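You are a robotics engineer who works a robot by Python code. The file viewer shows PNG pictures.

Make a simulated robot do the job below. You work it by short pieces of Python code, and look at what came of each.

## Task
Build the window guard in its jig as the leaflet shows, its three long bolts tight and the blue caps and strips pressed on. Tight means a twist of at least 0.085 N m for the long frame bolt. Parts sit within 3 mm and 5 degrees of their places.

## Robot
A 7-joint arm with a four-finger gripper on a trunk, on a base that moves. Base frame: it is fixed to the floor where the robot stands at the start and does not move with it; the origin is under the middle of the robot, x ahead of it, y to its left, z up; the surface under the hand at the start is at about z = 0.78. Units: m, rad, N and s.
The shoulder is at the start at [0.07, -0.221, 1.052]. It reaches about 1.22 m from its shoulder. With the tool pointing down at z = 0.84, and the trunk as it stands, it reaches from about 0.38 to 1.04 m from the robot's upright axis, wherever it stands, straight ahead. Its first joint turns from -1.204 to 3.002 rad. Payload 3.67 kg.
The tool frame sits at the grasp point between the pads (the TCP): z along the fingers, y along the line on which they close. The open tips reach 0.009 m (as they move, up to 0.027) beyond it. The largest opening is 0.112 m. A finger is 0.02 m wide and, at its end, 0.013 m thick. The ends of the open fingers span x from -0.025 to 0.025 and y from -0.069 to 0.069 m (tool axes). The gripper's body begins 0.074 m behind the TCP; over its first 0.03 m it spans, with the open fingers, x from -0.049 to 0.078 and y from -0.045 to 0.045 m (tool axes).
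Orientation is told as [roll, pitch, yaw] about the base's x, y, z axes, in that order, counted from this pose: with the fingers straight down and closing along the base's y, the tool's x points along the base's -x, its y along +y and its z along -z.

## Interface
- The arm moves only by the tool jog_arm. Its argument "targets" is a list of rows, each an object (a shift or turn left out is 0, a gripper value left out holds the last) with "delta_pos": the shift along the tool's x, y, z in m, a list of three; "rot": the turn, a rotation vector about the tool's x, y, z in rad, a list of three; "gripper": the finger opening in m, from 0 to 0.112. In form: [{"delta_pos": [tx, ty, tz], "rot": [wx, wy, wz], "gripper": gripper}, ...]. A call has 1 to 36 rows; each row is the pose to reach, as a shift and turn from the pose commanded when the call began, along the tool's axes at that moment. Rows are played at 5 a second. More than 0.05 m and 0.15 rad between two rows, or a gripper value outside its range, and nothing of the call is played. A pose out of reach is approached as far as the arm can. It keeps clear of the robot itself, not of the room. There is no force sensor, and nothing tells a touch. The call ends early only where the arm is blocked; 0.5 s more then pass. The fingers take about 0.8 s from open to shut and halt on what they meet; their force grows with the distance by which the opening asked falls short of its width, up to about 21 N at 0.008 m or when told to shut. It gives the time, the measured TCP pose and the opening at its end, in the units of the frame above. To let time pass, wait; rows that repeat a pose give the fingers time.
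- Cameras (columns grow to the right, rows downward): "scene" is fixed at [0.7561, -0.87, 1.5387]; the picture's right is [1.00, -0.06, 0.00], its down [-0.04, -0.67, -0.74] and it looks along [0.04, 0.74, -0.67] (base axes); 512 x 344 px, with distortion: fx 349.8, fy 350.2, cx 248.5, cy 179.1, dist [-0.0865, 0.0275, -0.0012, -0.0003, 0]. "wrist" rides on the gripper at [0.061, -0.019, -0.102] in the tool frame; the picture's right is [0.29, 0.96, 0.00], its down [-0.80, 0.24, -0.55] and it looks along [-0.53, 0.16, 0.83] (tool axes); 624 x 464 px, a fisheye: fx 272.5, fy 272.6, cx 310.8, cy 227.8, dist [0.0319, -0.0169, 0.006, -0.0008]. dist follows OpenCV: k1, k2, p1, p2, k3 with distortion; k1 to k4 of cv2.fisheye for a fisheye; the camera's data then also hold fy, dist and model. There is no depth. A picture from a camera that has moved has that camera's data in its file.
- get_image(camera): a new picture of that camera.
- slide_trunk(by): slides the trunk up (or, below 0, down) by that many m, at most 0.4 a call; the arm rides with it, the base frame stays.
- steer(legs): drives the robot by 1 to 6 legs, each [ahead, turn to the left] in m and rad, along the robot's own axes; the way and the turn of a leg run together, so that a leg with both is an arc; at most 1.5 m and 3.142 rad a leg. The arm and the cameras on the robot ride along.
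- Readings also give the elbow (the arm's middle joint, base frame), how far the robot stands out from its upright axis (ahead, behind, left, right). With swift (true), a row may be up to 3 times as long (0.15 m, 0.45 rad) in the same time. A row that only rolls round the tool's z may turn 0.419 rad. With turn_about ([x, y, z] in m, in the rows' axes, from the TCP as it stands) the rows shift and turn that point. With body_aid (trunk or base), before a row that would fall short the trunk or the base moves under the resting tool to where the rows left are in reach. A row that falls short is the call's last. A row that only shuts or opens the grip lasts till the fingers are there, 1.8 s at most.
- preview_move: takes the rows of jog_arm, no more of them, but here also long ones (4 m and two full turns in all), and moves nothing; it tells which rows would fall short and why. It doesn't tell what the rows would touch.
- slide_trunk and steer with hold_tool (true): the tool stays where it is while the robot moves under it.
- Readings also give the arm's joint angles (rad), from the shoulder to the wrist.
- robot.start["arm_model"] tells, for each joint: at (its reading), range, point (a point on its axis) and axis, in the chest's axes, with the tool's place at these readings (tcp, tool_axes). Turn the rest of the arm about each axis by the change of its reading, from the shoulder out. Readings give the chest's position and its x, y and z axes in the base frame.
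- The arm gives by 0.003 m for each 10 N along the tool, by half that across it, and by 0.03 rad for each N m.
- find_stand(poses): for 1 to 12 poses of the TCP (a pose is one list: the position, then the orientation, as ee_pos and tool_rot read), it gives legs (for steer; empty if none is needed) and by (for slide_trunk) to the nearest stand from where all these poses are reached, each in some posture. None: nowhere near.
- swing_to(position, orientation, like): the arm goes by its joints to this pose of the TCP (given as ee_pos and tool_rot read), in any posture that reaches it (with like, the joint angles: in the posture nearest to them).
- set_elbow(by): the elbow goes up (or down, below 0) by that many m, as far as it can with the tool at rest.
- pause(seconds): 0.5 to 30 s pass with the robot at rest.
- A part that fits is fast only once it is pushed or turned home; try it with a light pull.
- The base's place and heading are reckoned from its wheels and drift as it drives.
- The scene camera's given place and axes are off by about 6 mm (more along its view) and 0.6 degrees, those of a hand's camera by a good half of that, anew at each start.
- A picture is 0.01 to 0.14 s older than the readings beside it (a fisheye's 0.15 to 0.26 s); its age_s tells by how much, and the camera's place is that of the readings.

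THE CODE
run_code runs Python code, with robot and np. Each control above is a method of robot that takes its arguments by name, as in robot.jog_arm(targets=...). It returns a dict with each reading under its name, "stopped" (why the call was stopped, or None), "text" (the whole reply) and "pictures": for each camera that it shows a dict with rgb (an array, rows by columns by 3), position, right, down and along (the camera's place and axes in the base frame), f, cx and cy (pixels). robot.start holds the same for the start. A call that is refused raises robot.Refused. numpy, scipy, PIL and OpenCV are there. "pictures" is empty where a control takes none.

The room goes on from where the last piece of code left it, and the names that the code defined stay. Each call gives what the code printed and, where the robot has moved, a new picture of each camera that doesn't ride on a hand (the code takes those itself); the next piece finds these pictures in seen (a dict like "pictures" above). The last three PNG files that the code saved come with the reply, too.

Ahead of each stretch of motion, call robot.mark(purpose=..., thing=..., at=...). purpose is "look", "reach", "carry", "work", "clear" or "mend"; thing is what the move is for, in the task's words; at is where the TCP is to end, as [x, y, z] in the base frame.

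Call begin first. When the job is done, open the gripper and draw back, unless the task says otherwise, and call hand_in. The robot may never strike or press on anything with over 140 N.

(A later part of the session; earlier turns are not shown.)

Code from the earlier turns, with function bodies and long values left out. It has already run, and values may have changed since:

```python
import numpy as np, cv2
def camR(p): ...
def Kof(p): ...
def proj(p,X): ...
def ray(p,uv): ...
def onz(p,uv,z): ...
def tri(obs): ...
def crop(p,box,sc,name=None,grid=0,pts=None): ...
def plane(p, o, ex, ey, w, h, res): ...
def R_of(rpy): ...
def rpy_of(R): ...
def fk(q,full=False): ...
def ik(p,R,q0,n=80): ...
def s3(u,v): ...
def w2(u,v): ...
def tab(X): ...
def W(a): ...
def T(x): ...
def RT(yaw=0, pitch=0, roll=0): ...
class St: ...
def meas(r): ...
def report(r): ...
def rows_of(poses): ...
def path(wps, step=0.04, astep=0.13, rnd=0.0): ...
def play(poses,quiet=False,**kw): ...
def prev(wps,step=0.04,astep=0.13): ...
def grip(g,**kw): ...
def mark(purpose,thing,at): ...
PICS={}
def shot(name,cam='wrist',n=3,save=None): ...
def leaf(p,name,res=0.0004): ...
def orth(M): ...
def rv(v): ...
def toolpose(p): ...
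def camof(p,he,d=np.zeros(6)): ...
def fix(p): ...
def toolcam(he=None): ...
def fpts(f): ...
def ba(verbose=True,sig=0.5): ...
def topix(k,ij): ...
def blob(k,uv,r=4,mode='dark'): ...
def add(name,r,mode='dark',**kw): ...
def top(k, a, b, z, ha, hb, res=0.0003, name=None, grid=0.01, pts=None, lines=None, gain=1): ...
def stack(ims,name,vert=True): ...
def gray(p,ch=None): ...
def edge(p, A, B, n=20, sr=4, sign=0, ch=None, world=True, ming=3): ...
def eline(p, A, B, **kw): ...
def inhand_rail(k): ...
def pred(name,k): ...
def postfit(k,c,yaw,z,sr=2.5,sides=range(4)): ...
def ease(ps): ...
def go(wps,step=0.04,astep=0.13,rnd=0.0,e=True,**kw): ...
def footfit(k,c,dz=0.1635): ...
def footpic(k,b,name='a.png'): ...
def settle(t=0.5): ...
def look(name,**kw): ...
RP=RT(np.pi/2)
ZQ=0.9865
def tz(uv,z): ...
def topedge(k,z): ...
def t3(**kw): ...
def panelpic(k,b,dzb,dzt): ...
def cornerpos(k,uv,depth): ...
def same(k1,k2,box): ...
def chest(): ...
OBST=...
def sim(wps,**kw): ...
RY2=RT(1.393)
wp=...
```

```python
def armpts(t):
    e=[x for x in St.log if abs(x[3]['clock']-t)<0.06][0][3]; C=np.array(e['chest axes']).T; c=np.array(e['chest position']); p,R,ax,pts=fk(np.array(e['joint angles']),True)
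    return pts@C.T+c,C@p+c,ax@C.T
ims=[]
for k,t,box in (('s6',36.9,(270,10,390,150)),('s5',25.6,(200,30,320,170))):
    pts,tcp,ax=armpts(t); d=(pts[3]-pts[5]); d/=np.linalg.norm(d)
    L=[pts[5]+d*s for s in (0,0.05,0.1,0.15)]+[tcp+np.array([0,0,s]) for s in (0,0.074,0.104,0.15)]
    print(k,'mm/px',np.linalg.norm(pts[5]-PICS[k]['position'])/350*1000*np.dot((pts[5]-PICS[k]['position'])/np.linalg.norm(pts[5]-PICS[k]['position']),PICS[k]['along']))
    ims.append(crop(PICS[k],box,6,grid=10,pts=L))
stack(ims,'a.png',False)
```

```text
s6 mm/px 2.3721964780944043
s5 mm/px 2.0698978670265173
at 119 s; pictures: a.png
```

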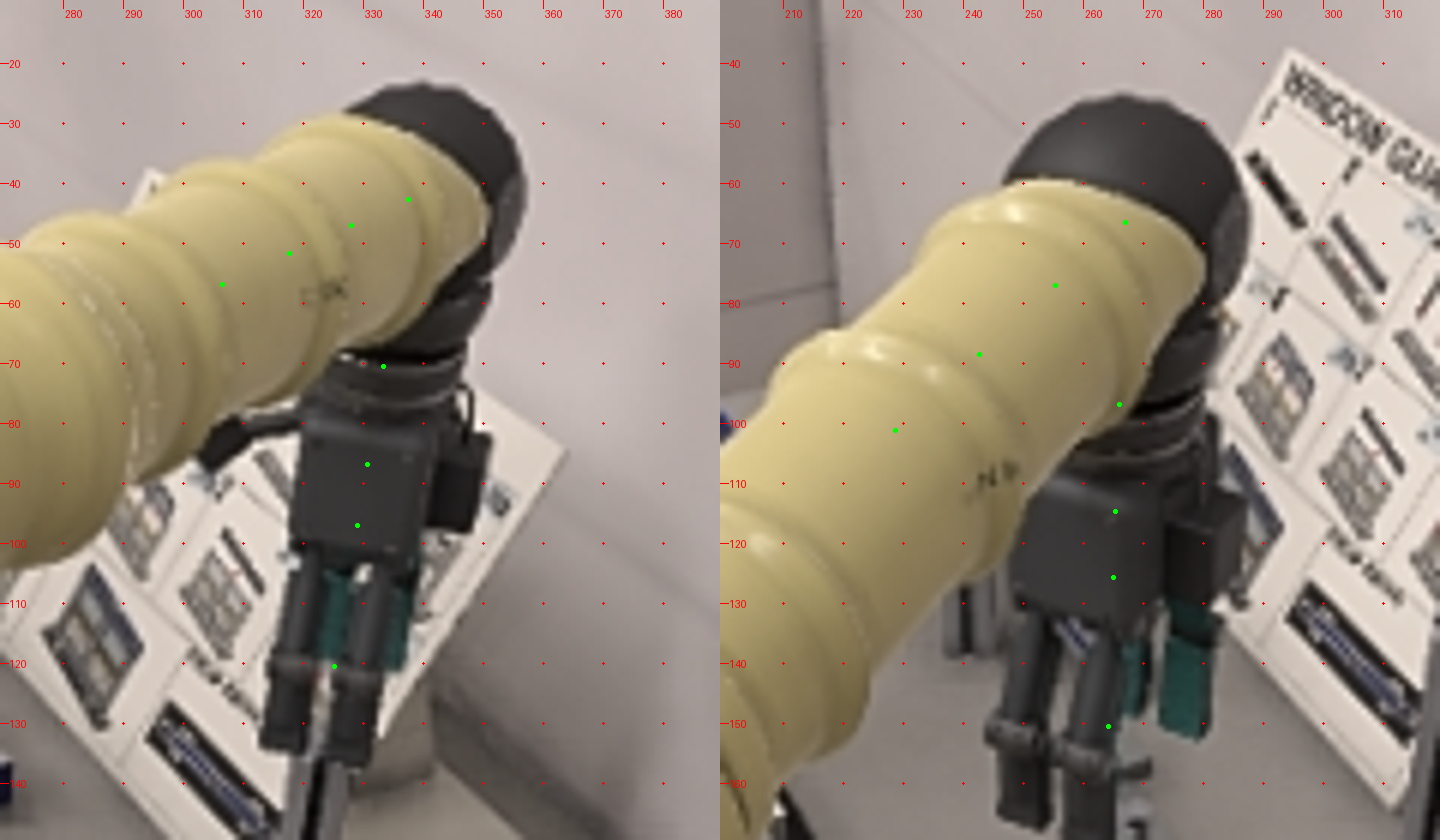

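```python
for k,b in (('bolt1',-0.6235),('bolt2',-0.674),('bolt3',-0.724)): OBST[k]=(0.819,b,0.997,0.005)
RY2=RT(1.393)@rv([-0.12,0,0]); zt=T(RY2[:,2]); print(zt)
G=np.array([0.8852+0.0025+0.0015,-0.692,0.8085])
wp=[([0.6078,-0.2349,1.0],RP,0.036,0.03),([0.615,-0.245,1.05],RP,0.036,0.03),([0.87,-0.54,1.07],RT(1.42)@rv([-0.1,0,0]),0.036,0.045),(G-zt*0.22+[0,0.01,0],RY2,0.036),(G-zt*0.05,RY2,0.036,0.03)]
sim(wp+[(G,RY2)])
mark('clear','yellow bar',[0.607,-0.235,1.03])
play([[W([0.6078,-0.2349,0.924]),RP,0.034]],quiet=True)
mark('reach','yellow bar',G)
go(wp,rnd=0.01)
p=look('z1',save='w.png'); shot('s11','scene',8)
top('z1',0.885,-0.715,0.7905,0.03,0.09,res=0.00015,name='a.png')
```

```text
[-0.1178  0.0212 -0.9928]
q [ 1.587   1.0717  1.0049  1.2004 -1.3121 -1.1802 -1.339 ] elbow [ 0.4903 -0.6897  1.2544] forearm clearance {'postL': np.float64(0.134), 'postM': np.float64(0.143), 'postR': np.float64(0.192), 'bolt1': np.float64(0.044), 'bolt2': np.float64(0.018), 'bolt3': np.float64(0.02)}
t 126.3 stop None pos(T) [ 0.8959 -0.6934  0.8589] err mm [ 0.8 -0.3  0.8] rot err mrad [1.2 0.8 4. ] gap 0.0356 q [1.655, 1.094, 1.019, 1.23, -1.33, -1.255, -1.33] trunk [-0.716, 0.124]
at 127 s; pictures: scene, w.png, a.png
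```

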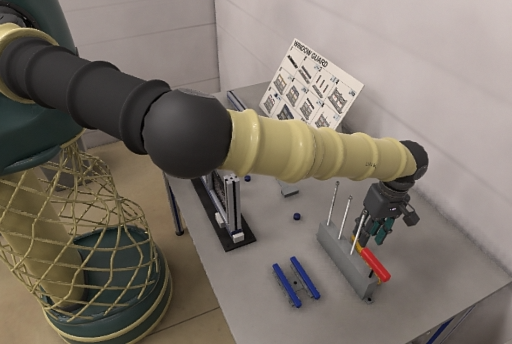

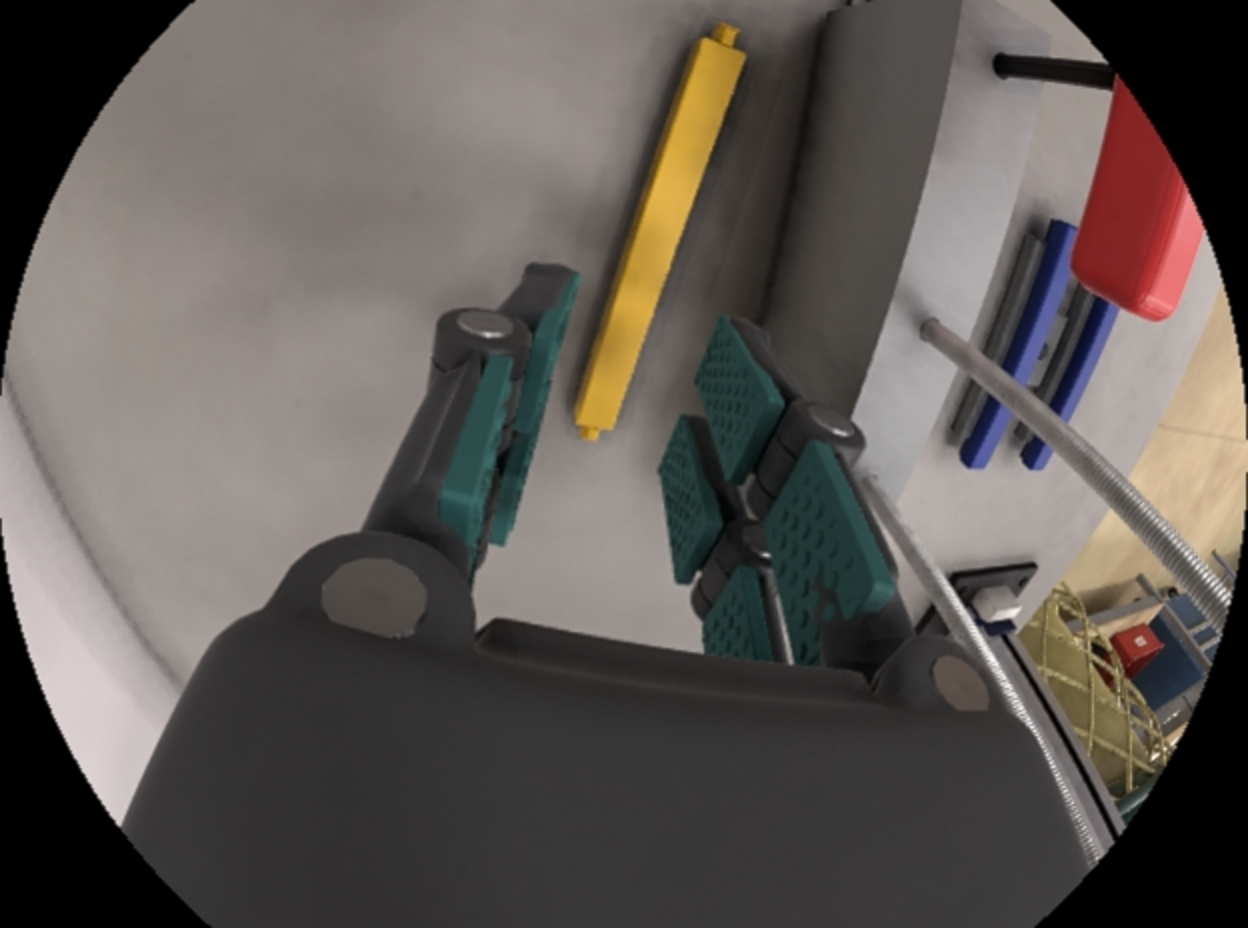

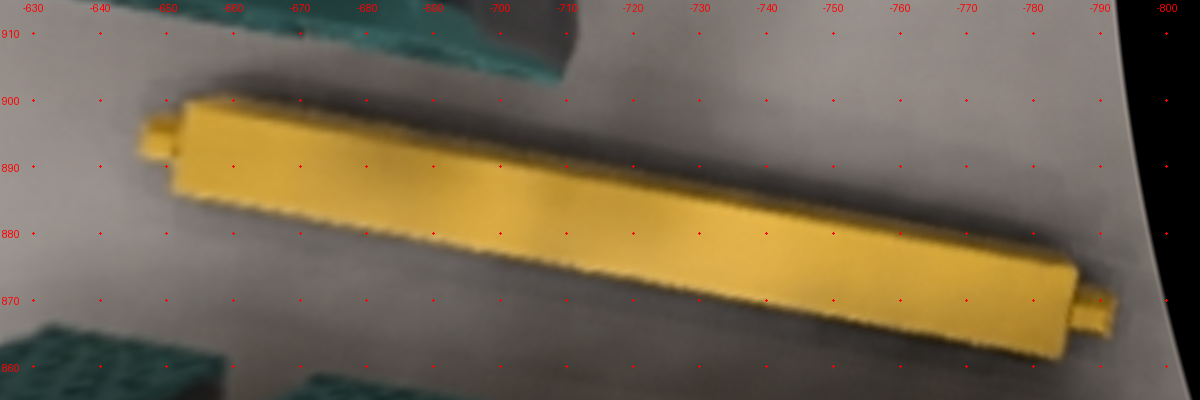

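```python
RY2=RT(1.385)@rv([-0.12,0,0]); zt=T(RY2[:,2]); G=np.array([0.8862,-0.7012,0.8083])
go([(G,RY2,0.032,0.02)])
grip(0.0)
p=look('z2',save='a.png')
```

```text
t 127.9 stop None pos(T) [ 0.8862 -0.7003  0.8106] err mm [0.  0.9 2.3] rot err mrad [ 2.8 -1.5  3. ] gap 0.0314 q [1.59, 1.084, 1.014, 1.201, -1.318, -1.19, -1.344] trunk [-0.716, 0.124]
t 128.7 stop None pos(T) [ 0.884  -0.6995  0.8097] err mm [-2.2  1.7  1.4] rot err mrad [ 2.8 -1.5  3. ] gap 0.0144 q [1.59, 1.086, 1.014, 1.203, -1.318, -1.19, -1.344] trunk [-0.716, 0.124]
at 129 s; pictures: scene, a.png
```

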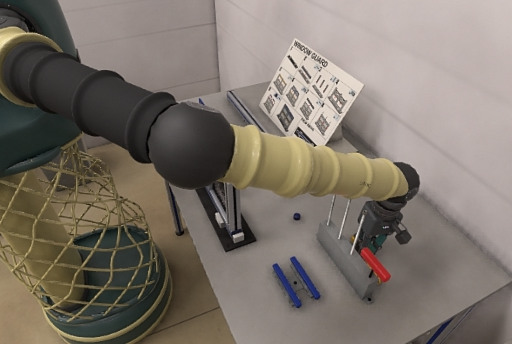

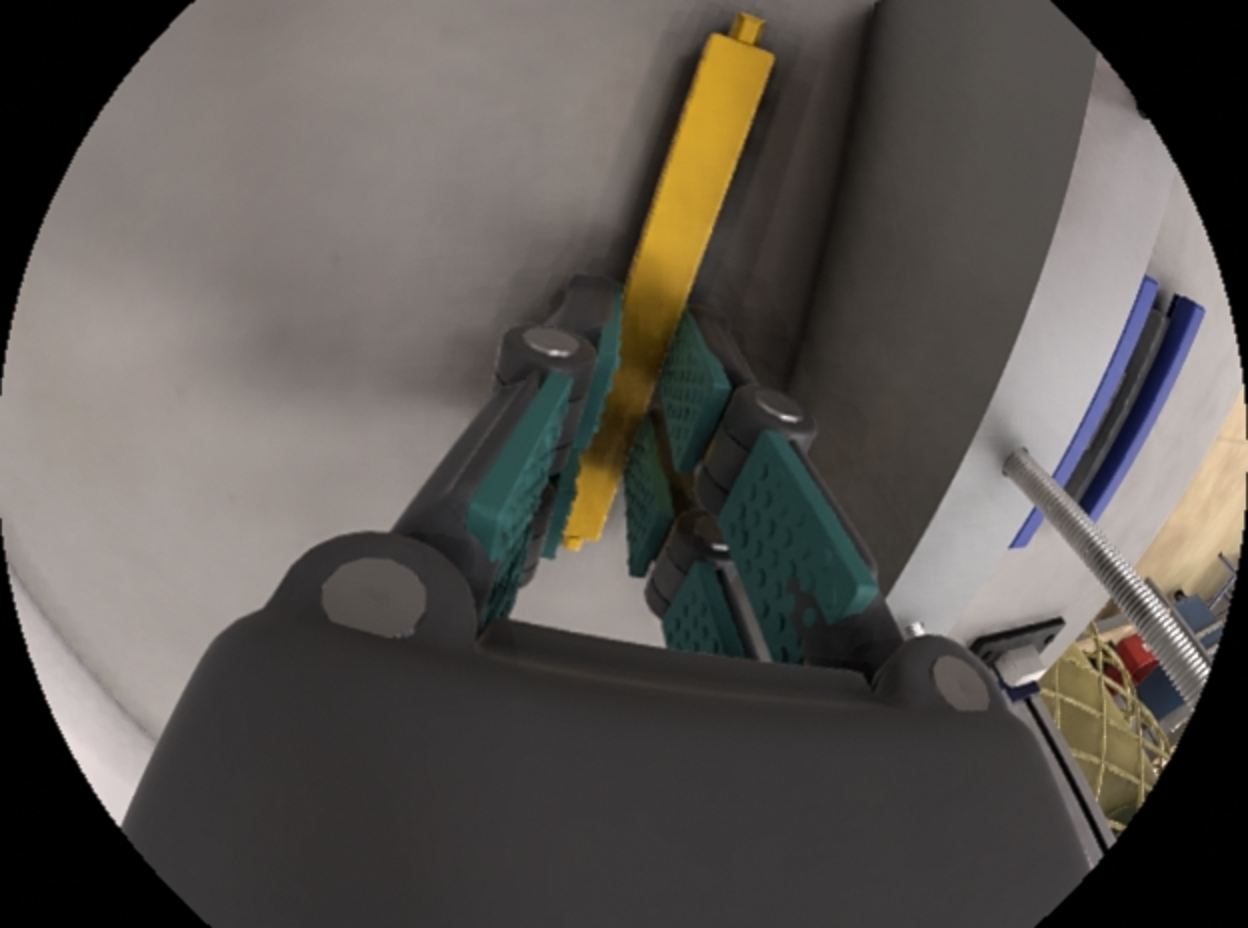

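```python
mark('carry','yellow bar',[0.607,-0.3995,0.926])
go([(G-zt*0.04,RY2,None,0.02),(G-zt*0.24,RY2),([0.87,-0.64,1.075],RT(1.43)@rv([-0.08,0,0])),([0.62,-0.41,1.06],RP),([0.6078,-0.3992,1.04],RP),([0.6078,-0.3992,1.021],RP,None,0.02)],rnd=0.01)
p=look('z3',save='w.png')
panelpic('z3',-0.42,0.030,0.019)
```

```text
t 134.8 stop None pos(T) [ 0.6058 -0.401   1.0201] err mm [-2.  -1.8 -0.9] rot err mrad [ 1.   4.  -3.8] gap 0.0144 q [2.033, 1.475, 1.026, 2.419, -1.602, -1.485, -0.634] trunk [-0.716, 0.124]
at 135 s; pictures: scene, w.png, c.png
```

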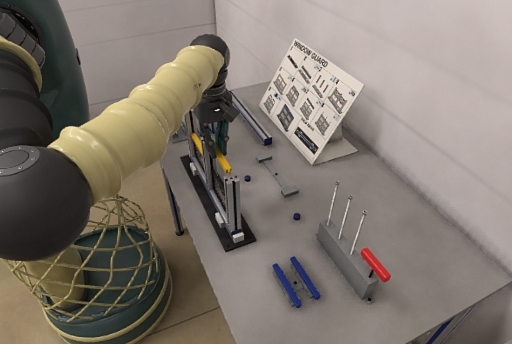

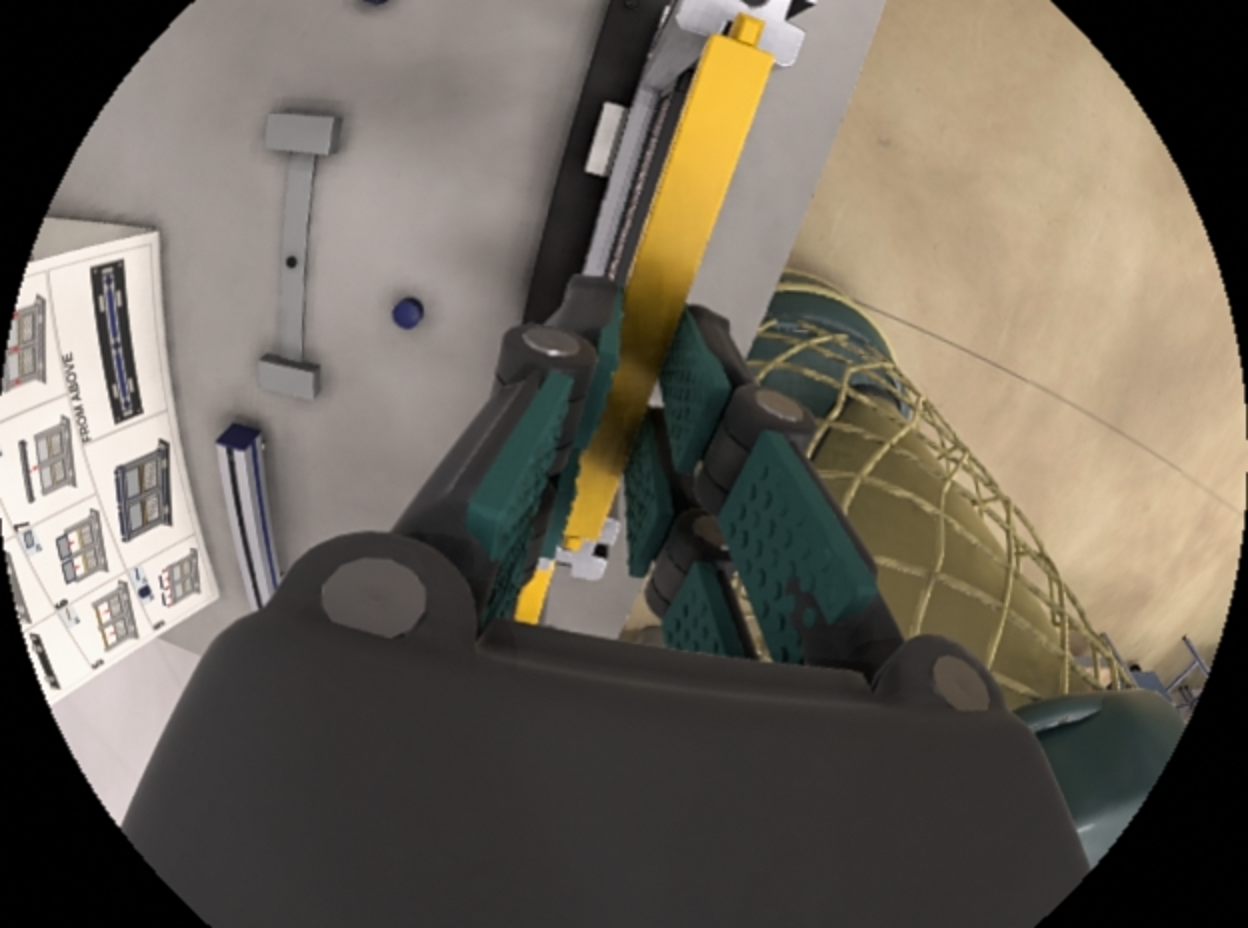

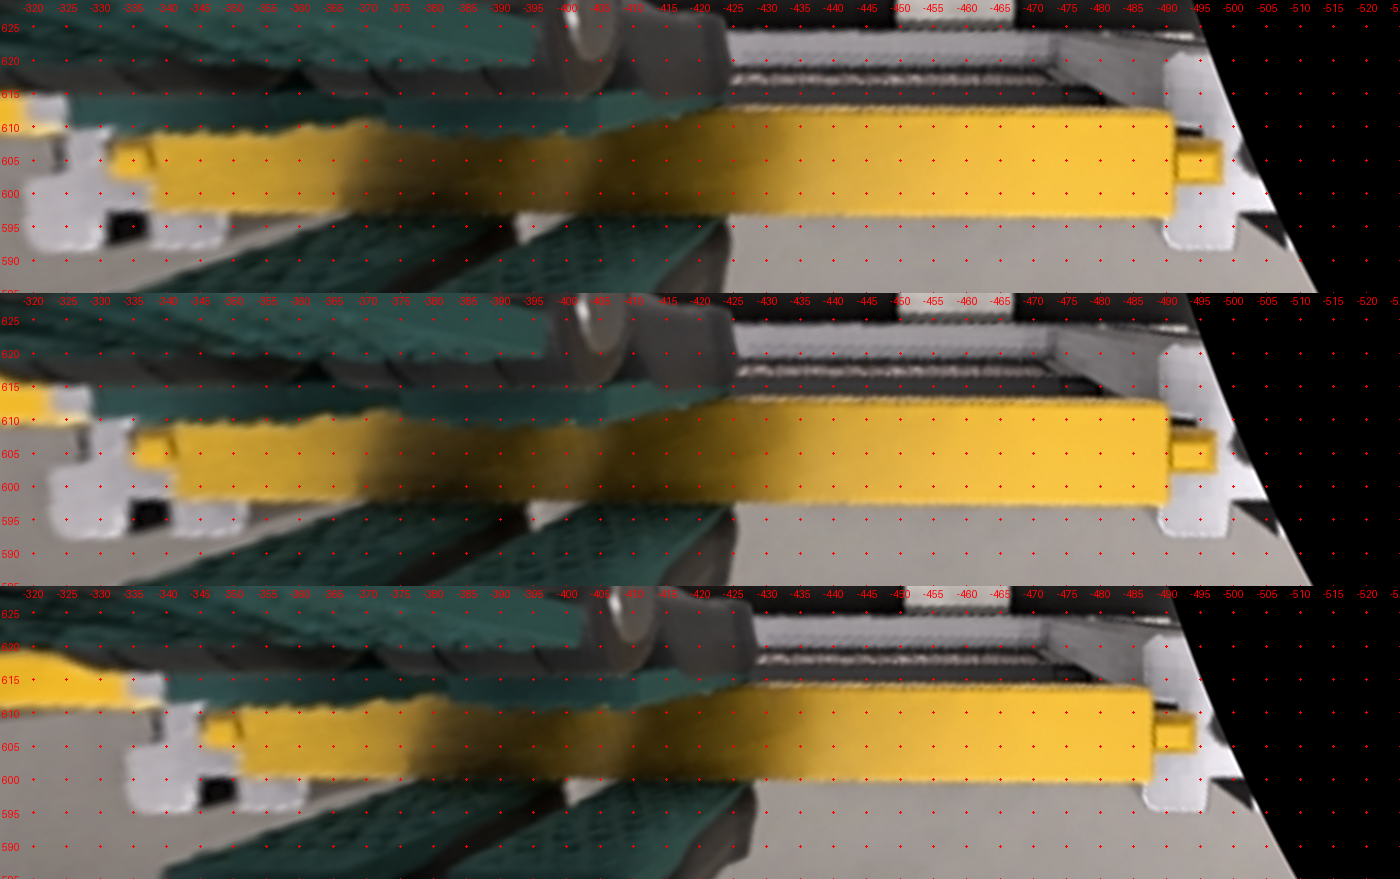

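```python
RP2=RT(np.pi/2+0.004)
go([([0.6074,-0.3988,1.004],RP2,None,0.004)])
p=look('z4'); panelpic('z4',-0.42,0.030,0.019)
dz=T(meas(St.last)[0])[2]-1.004; sh=same('z3','z4',(280,240,305,272)); print(dz,sh)
if dz<0.002 and np.abs(sh[0]).max()<=1:
    go([([0.6078,-0.399,0.94],RP2,None,0.016),([0.6078,-0.399,0.923],RP2,None,0.006)])
    p=look('z5',save='w.png')
```

```text
t 136.6 stop None pos(T) [ 0.6065 -0.3986  1.0045] err mm [-0.9  0.2  0.5] rot err mrad [-0.   3.   1.2] gap 0.0144 q [2.014, 1.471, 1.005, 2.423, -1.635, -1.457, -0.63] trunk [-0.716, 0.124]
0.0005999999999999339 (array([ 1, -8]), 0.85)
at 137 s; pictures: scene, c.png
```

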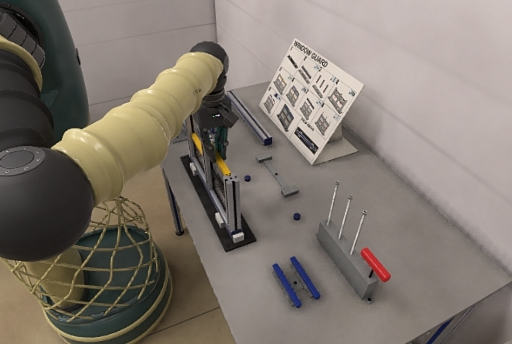

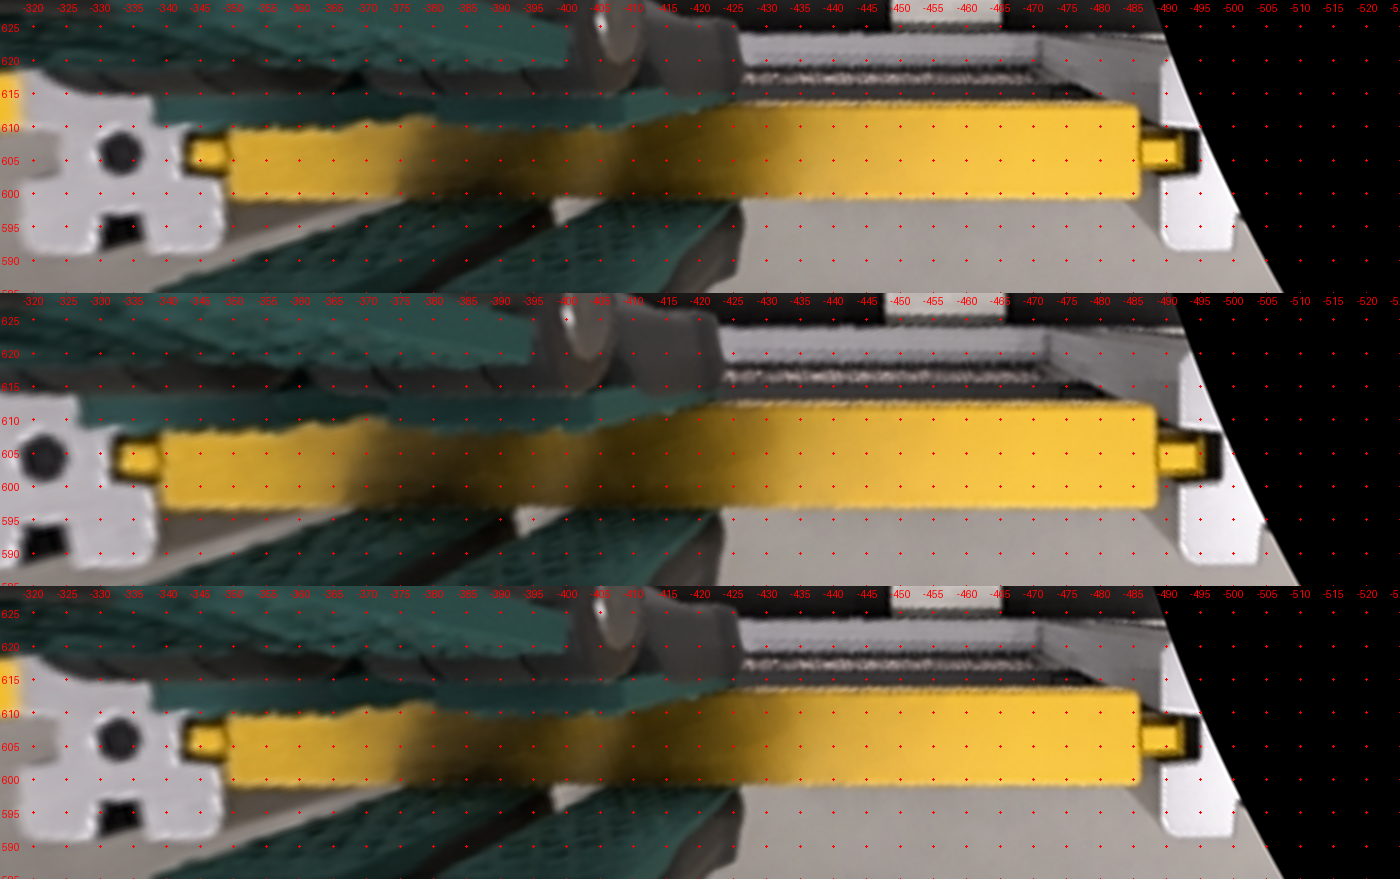

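```python
go([([0.6076,-0.3997,0.94],RP2,None,0.016),([0.6076,-0.3997,0.9225],RP2,None,0.006)])
p=look('z5',save='w.png')
```

```text
t 139.2 stop None pos(T) [ 0.6057 -0.4002  0.9252] err mm [-1.9 -0.5  2.7] rot err mrad [-1.  -4.  -0.8] gap 0.0141 q [1.915, 1.438, 0.897, 2.389, -1.789, -1.311, -0.611] trunk [-0.716, 0.124]
at 140 s; pictures: scene, w.png
```

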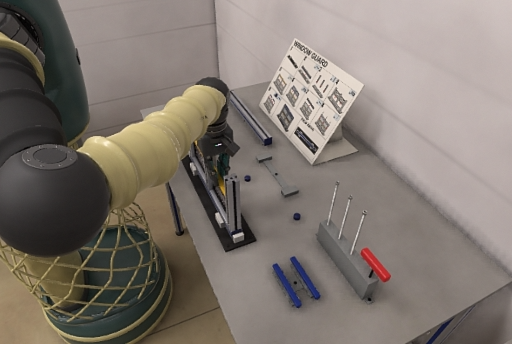

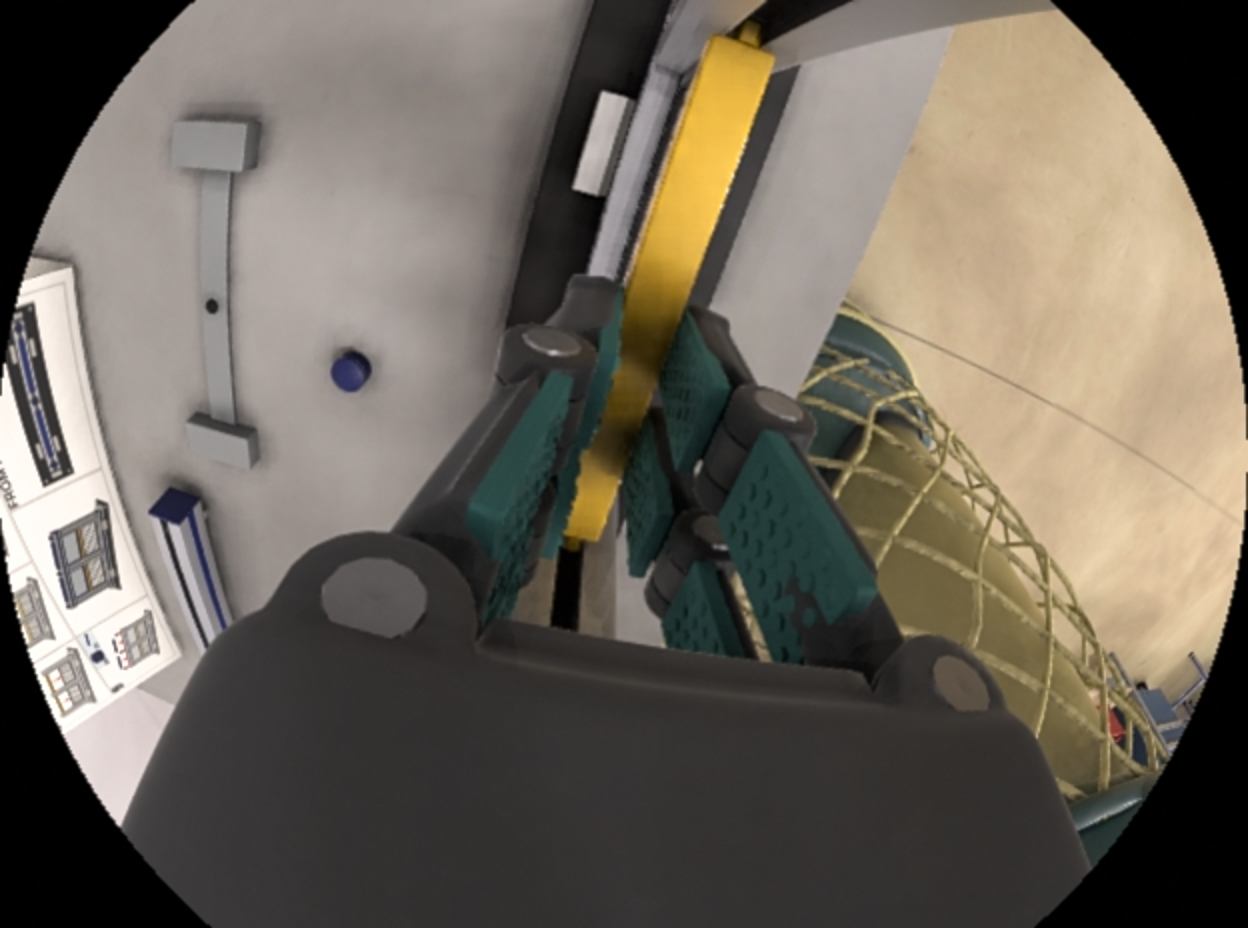

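```python
mark('clear','yellow bar',[0.607,-0.40,1.03])
play([[W([0.6076,-0.3997,0.9245]),RP2,0.034]],quiet=True)
mark('reach','pane',[0.669,0.051,0.861])
go([([0.6076,-0.3997,1.0],RP,0.034,0.03),([0.612,-0.39,1.045],RP,0.034,0.03),([0.66,-0.08,1.045],RP,0.028,0.045),([0.6708,0.052,0.96],RP,0.028),([0.6708,0.052,0.861],RP,0.028,0.025)],rnd=0.008)
p=look('g1',save='w.png')
top('g1',0.68,0.04,0.857,0.04,0.10,res=0.00015,name='c.png')
```

```text
t 145.2 stop None pos(T) [0.6687 0.0513 0.8619] err mm [-2.1 -0.7  0.9] rot err mrad [-1.   1.   4.2] gap 0.0275 q [1.646, 0.318, 1.091, 2.066, -1.733, -1.138, 0.194] trunk [-0.716, 0.124]
at 146 s; pictures: scene, w.png, c.png
```

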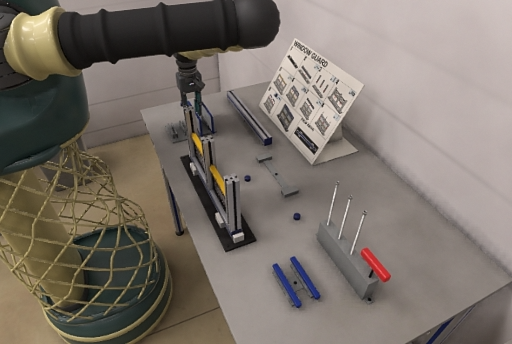

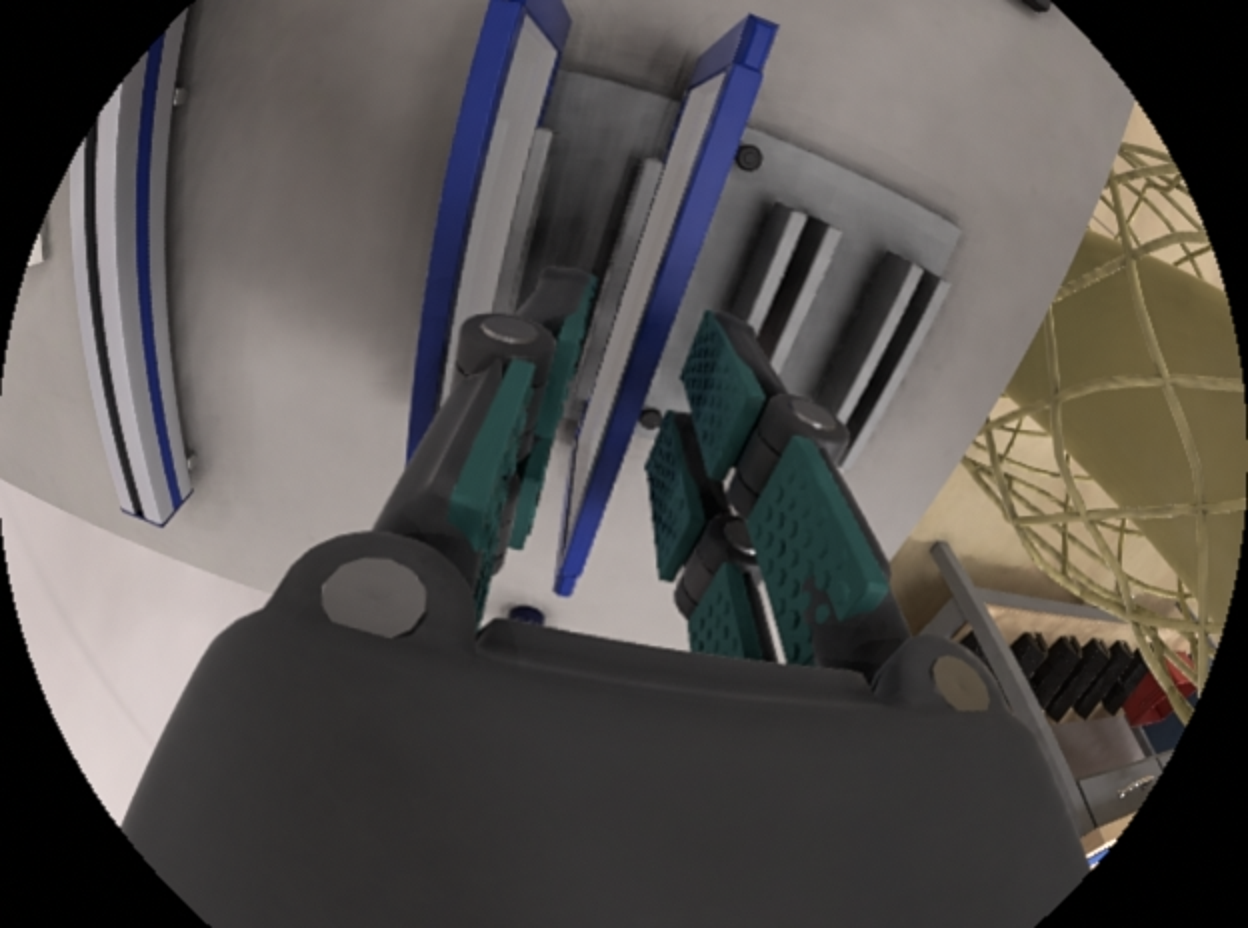

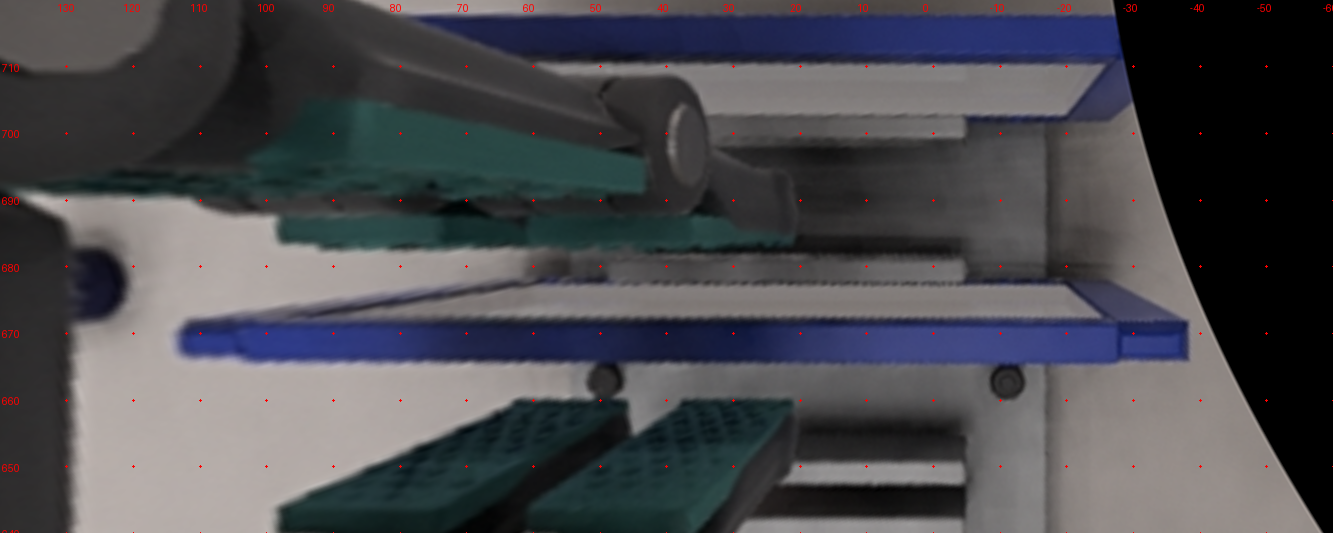

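```python
grip(0.0)
p=look('g2')
mark('carry','pane',[0.607,-0.4044,0.986])
go([([0.6708,0.052,0.895],RP,None,0.012),([0.670,0.045,1.055],RP),([0.66,-0.02,1.10],RP),([0.6079,-0.39,1.095],RP,None,0.045),([0.6079,-0.4037,1.073],RP,None,0.02)],rnd=0.008)
p=look('g3',save='w.png')
print('stile corner',cornerpos('g3',(348.5,30),0.076))
stack([top('g3',0.607,-0.495,ZQ,0.02,0.025,res=0.00006,grid=0.005),crop(p,(320,0,395,70),9,grid=10)],'a.png',False)
stack([crop(PICS['g2'],(320,0,395,70),9,grid=10),crop(p,(260,250,335,320),9,grid=10)],'b.png',False)
```

```text
t 146.5 stop None pos(T) [0.669  0.0511 0.8617] err mm [-1.8 -0.9  0.7] rot err mrad [-1.   1.   4.2] gap 0.0052 q [1.644, 0.318, 1.089, 2.066, -1.733, -1.138, 0.192] trunk [-0.716, 0.124]
t 151.8 stop None pos(T) [ 0.6076 -0.4047  1.0741] err mm [-0.3 -1.   1.1] rot err mrad [1.  1.  4.2] gap 0.0052 q [2.056, 1.489, 1.14, 2.419, -1.508, -1.578, -0.653] trunk [-0.716, 0.124]
stile corner [ 0.6108 -0.4936  0.9984]
at 152 s; pictures: scene, w.png, a.png, b.png
```

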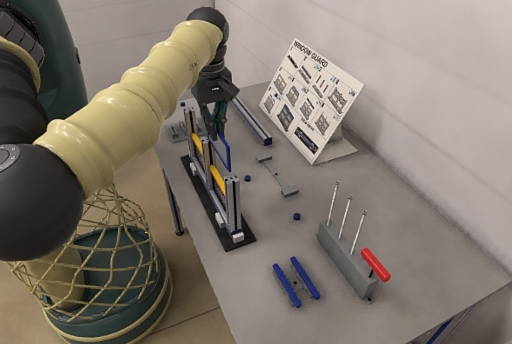

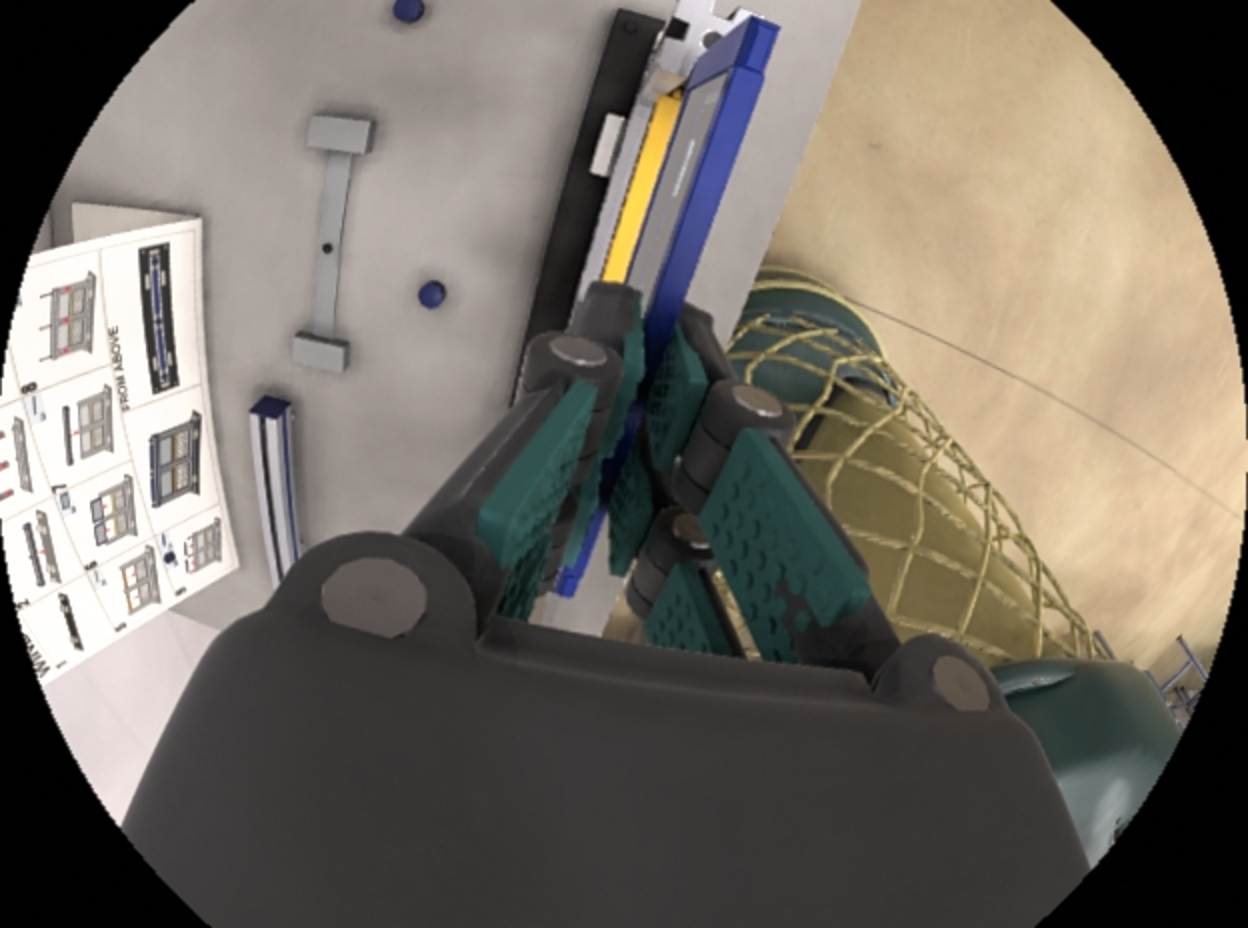

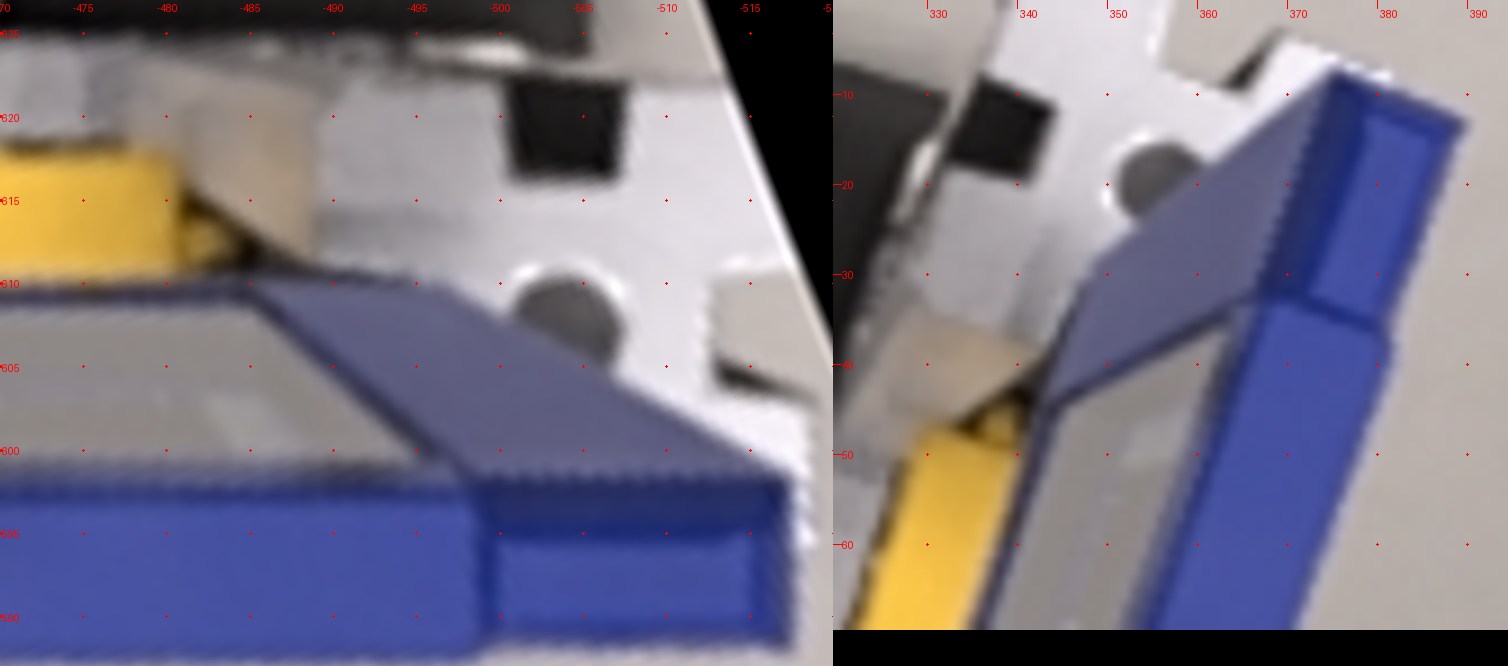

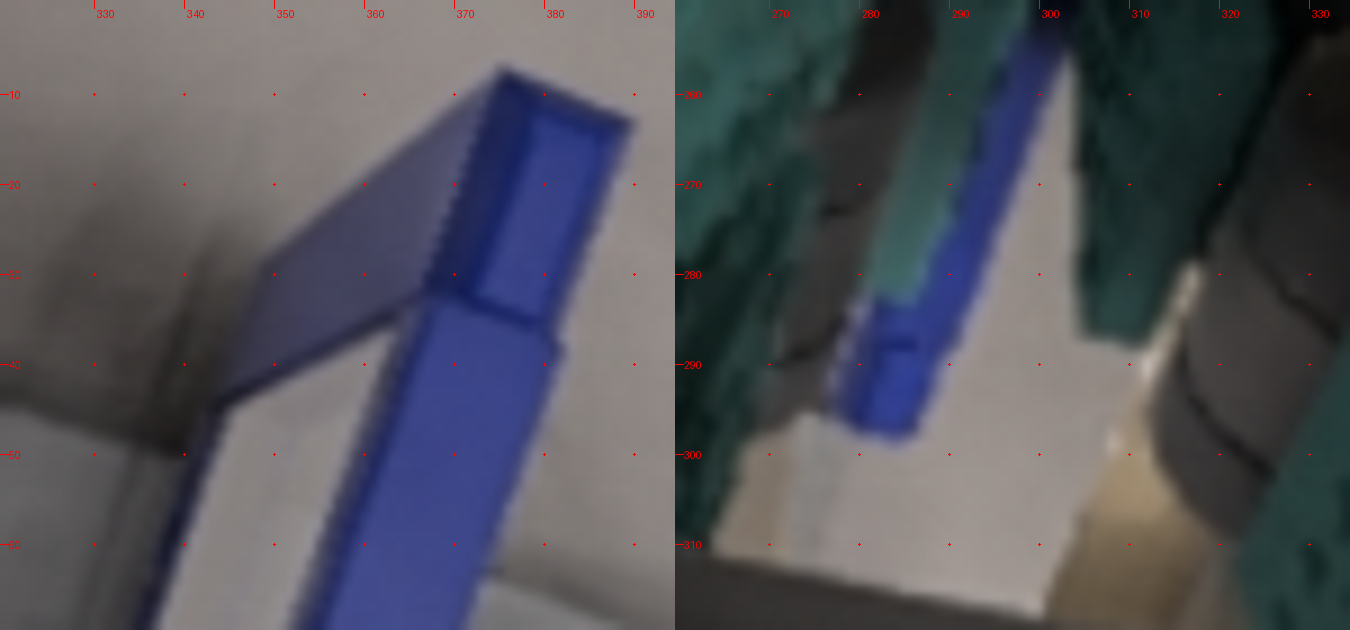

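```python
RP3=RT(np.pi/2-0.002)
go([([0.607,-0.4035,1.069],RP3,None,0.005),([0.607,-0.4035,1.050],RP3,None,0.005)])
p=look('g4'); sh=same('g3','g4',(364,16,382,45)); dz=T(meas(St.last)[0])[2]-1.05; print(sh,dz)
if np.abs(sh[0]).max()<=1 and dz<0.0025:
    go([([0.6075,-0.4037,1.0],RP3,None,0.016),([0.6075,-0.4037,0.9825],RP3,None,0.006)])
    p=look('g5')
crop(p,(0,0,624,464),2,'w.png')
```

```text
t 153.6 stop None pos(T) [ 0.6058 -0.4042  1.0506] err mm [-1.2 -0.7  0.6] rot err mrad [1.  1.  6.2] gap 0.0052 q [2.028, 1.491, 1.107, 2.423, -1.553, -1.539, -0.649] trunk [-0.716, 0.124]
(array([0, 0]), 0.98) 0.0007999999999999119
t 155.8 stop None pos(T) [ 0.6049 -0.405   0.9875] err mm [-2.6 -1.3  5. ] rot err mrad [-1.  -1.   6.2] gap 0.0052 q [1.951, 1.482, 1.014, 2.414, -1.682, -1.429, -0.644] trunk [-0.716, 0.124]
at 156 s; pictures: scene, w.png
```

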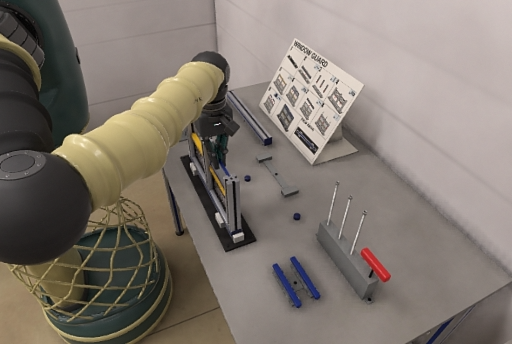

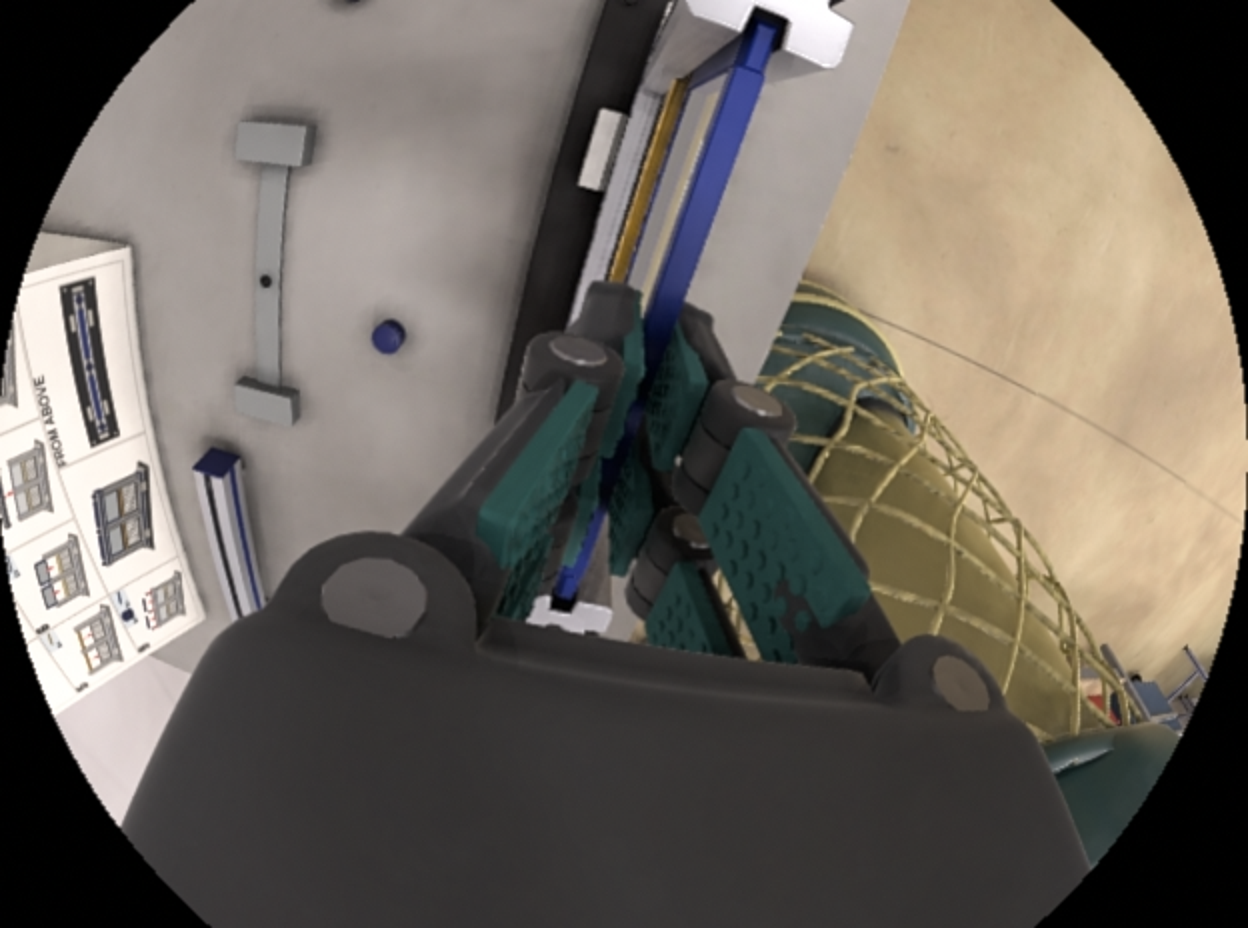

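```python
mark('clear','pane',[0.607,-0.404,1.04])
play([[W([0.6075,-0.4037,0.986]),RP3,0.028]],quiet=True)
mark('reach','pane',[0.714,0.051,0.861])
go([([0.6075,-0.4037,1.025],RP3,0.028,0.03),([0.62,-0.38,1.05],RP,0.028,0.03),([0.70,-0.08,1.03],RP,0.028,0.045),([0.7158,0.052,0.95],RP3,0.028),([0.7158,0.052,0.861],RP3,0.028,0.025)],rnd=0.008)
p=look('h1')
e=eline('h1',[0.7112,0.015,0.858],[0.7112,-0.025,0.858],sr=6,ch=[-1,0,1]); tp=T(toolpose(p)[0]); print(e,tp)
top('h1',0.72,0.04,0.858,0.03,0.10,res=0.00015,name='b.png')
if e is not None and abs(e[0]/1000+0.003-tp[0])<0.002:
    grip(0.0)
    p=look('h2')
    mark('carry','pane',[0.607,-0.234,0.986])
    go([([0.7158,0.052,0.895],RP3,None,0.012),([0.713,0.045,1.055],RP3),([0.69,-0.01,1.10],RP3),([0.61,-0.22,1.095],RP3,None,0.045),([0.6079,-0.2333,1.073],RP3,None,0.02)],rnd=0.008)
    p=look('h3',save='w.png')
    print('stile corner',cornerpos('h3',(348.5,29.3),0.076))
    stack([top('h3',0.607,-0.325,ZQ,0.02,0.025,res=0.00006,grid=0.005),crop(p,(320,0,395,70),9,grid=10)],'a.png',False)
```

```text
t 161.7 stop None pos(T) [0.7154 0.0508 0.8605] err mm [-0.4 -1.2 -0.5] rot err mrad [-1.   0.   0.2] gap 0.028 q [1.613, 0.337, 1.134, 1.974, -1.707, -1.168, 0.087] trunk [-0.716, 0.124]
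[711.58  -5.    -1.69   0.02  20.  ] [0.7156 0.0512 0.861 ]
t 162.7 stop None pos(T) [0.7147 0.0526 0.8614] err mm [-1.1  0.6  0.4] rot err mrad [-1.   0.   0.2] gap 0.0052 q [1.614, 0.337, 1.134, 1.974, -1.705, -1.168, 0.087] trunk [-0.716, 0.124]
t 167.3 stop None pos(T) [ 0.6079 -0.2329  1.0725] err mm [ 0.   0.4 -0.5] rot err mrad [-1.   0.   0.2] gap 0.0052 q [1.943, 1.082, 1.236, 2.482, -1.466, -1.435, -0.206] trunk [-0.716, 0.124]
stile corner [ 0.6109 -0.3229  0.9973]
at 168 s; pictures: scene, b.png, w.png, a.png
```

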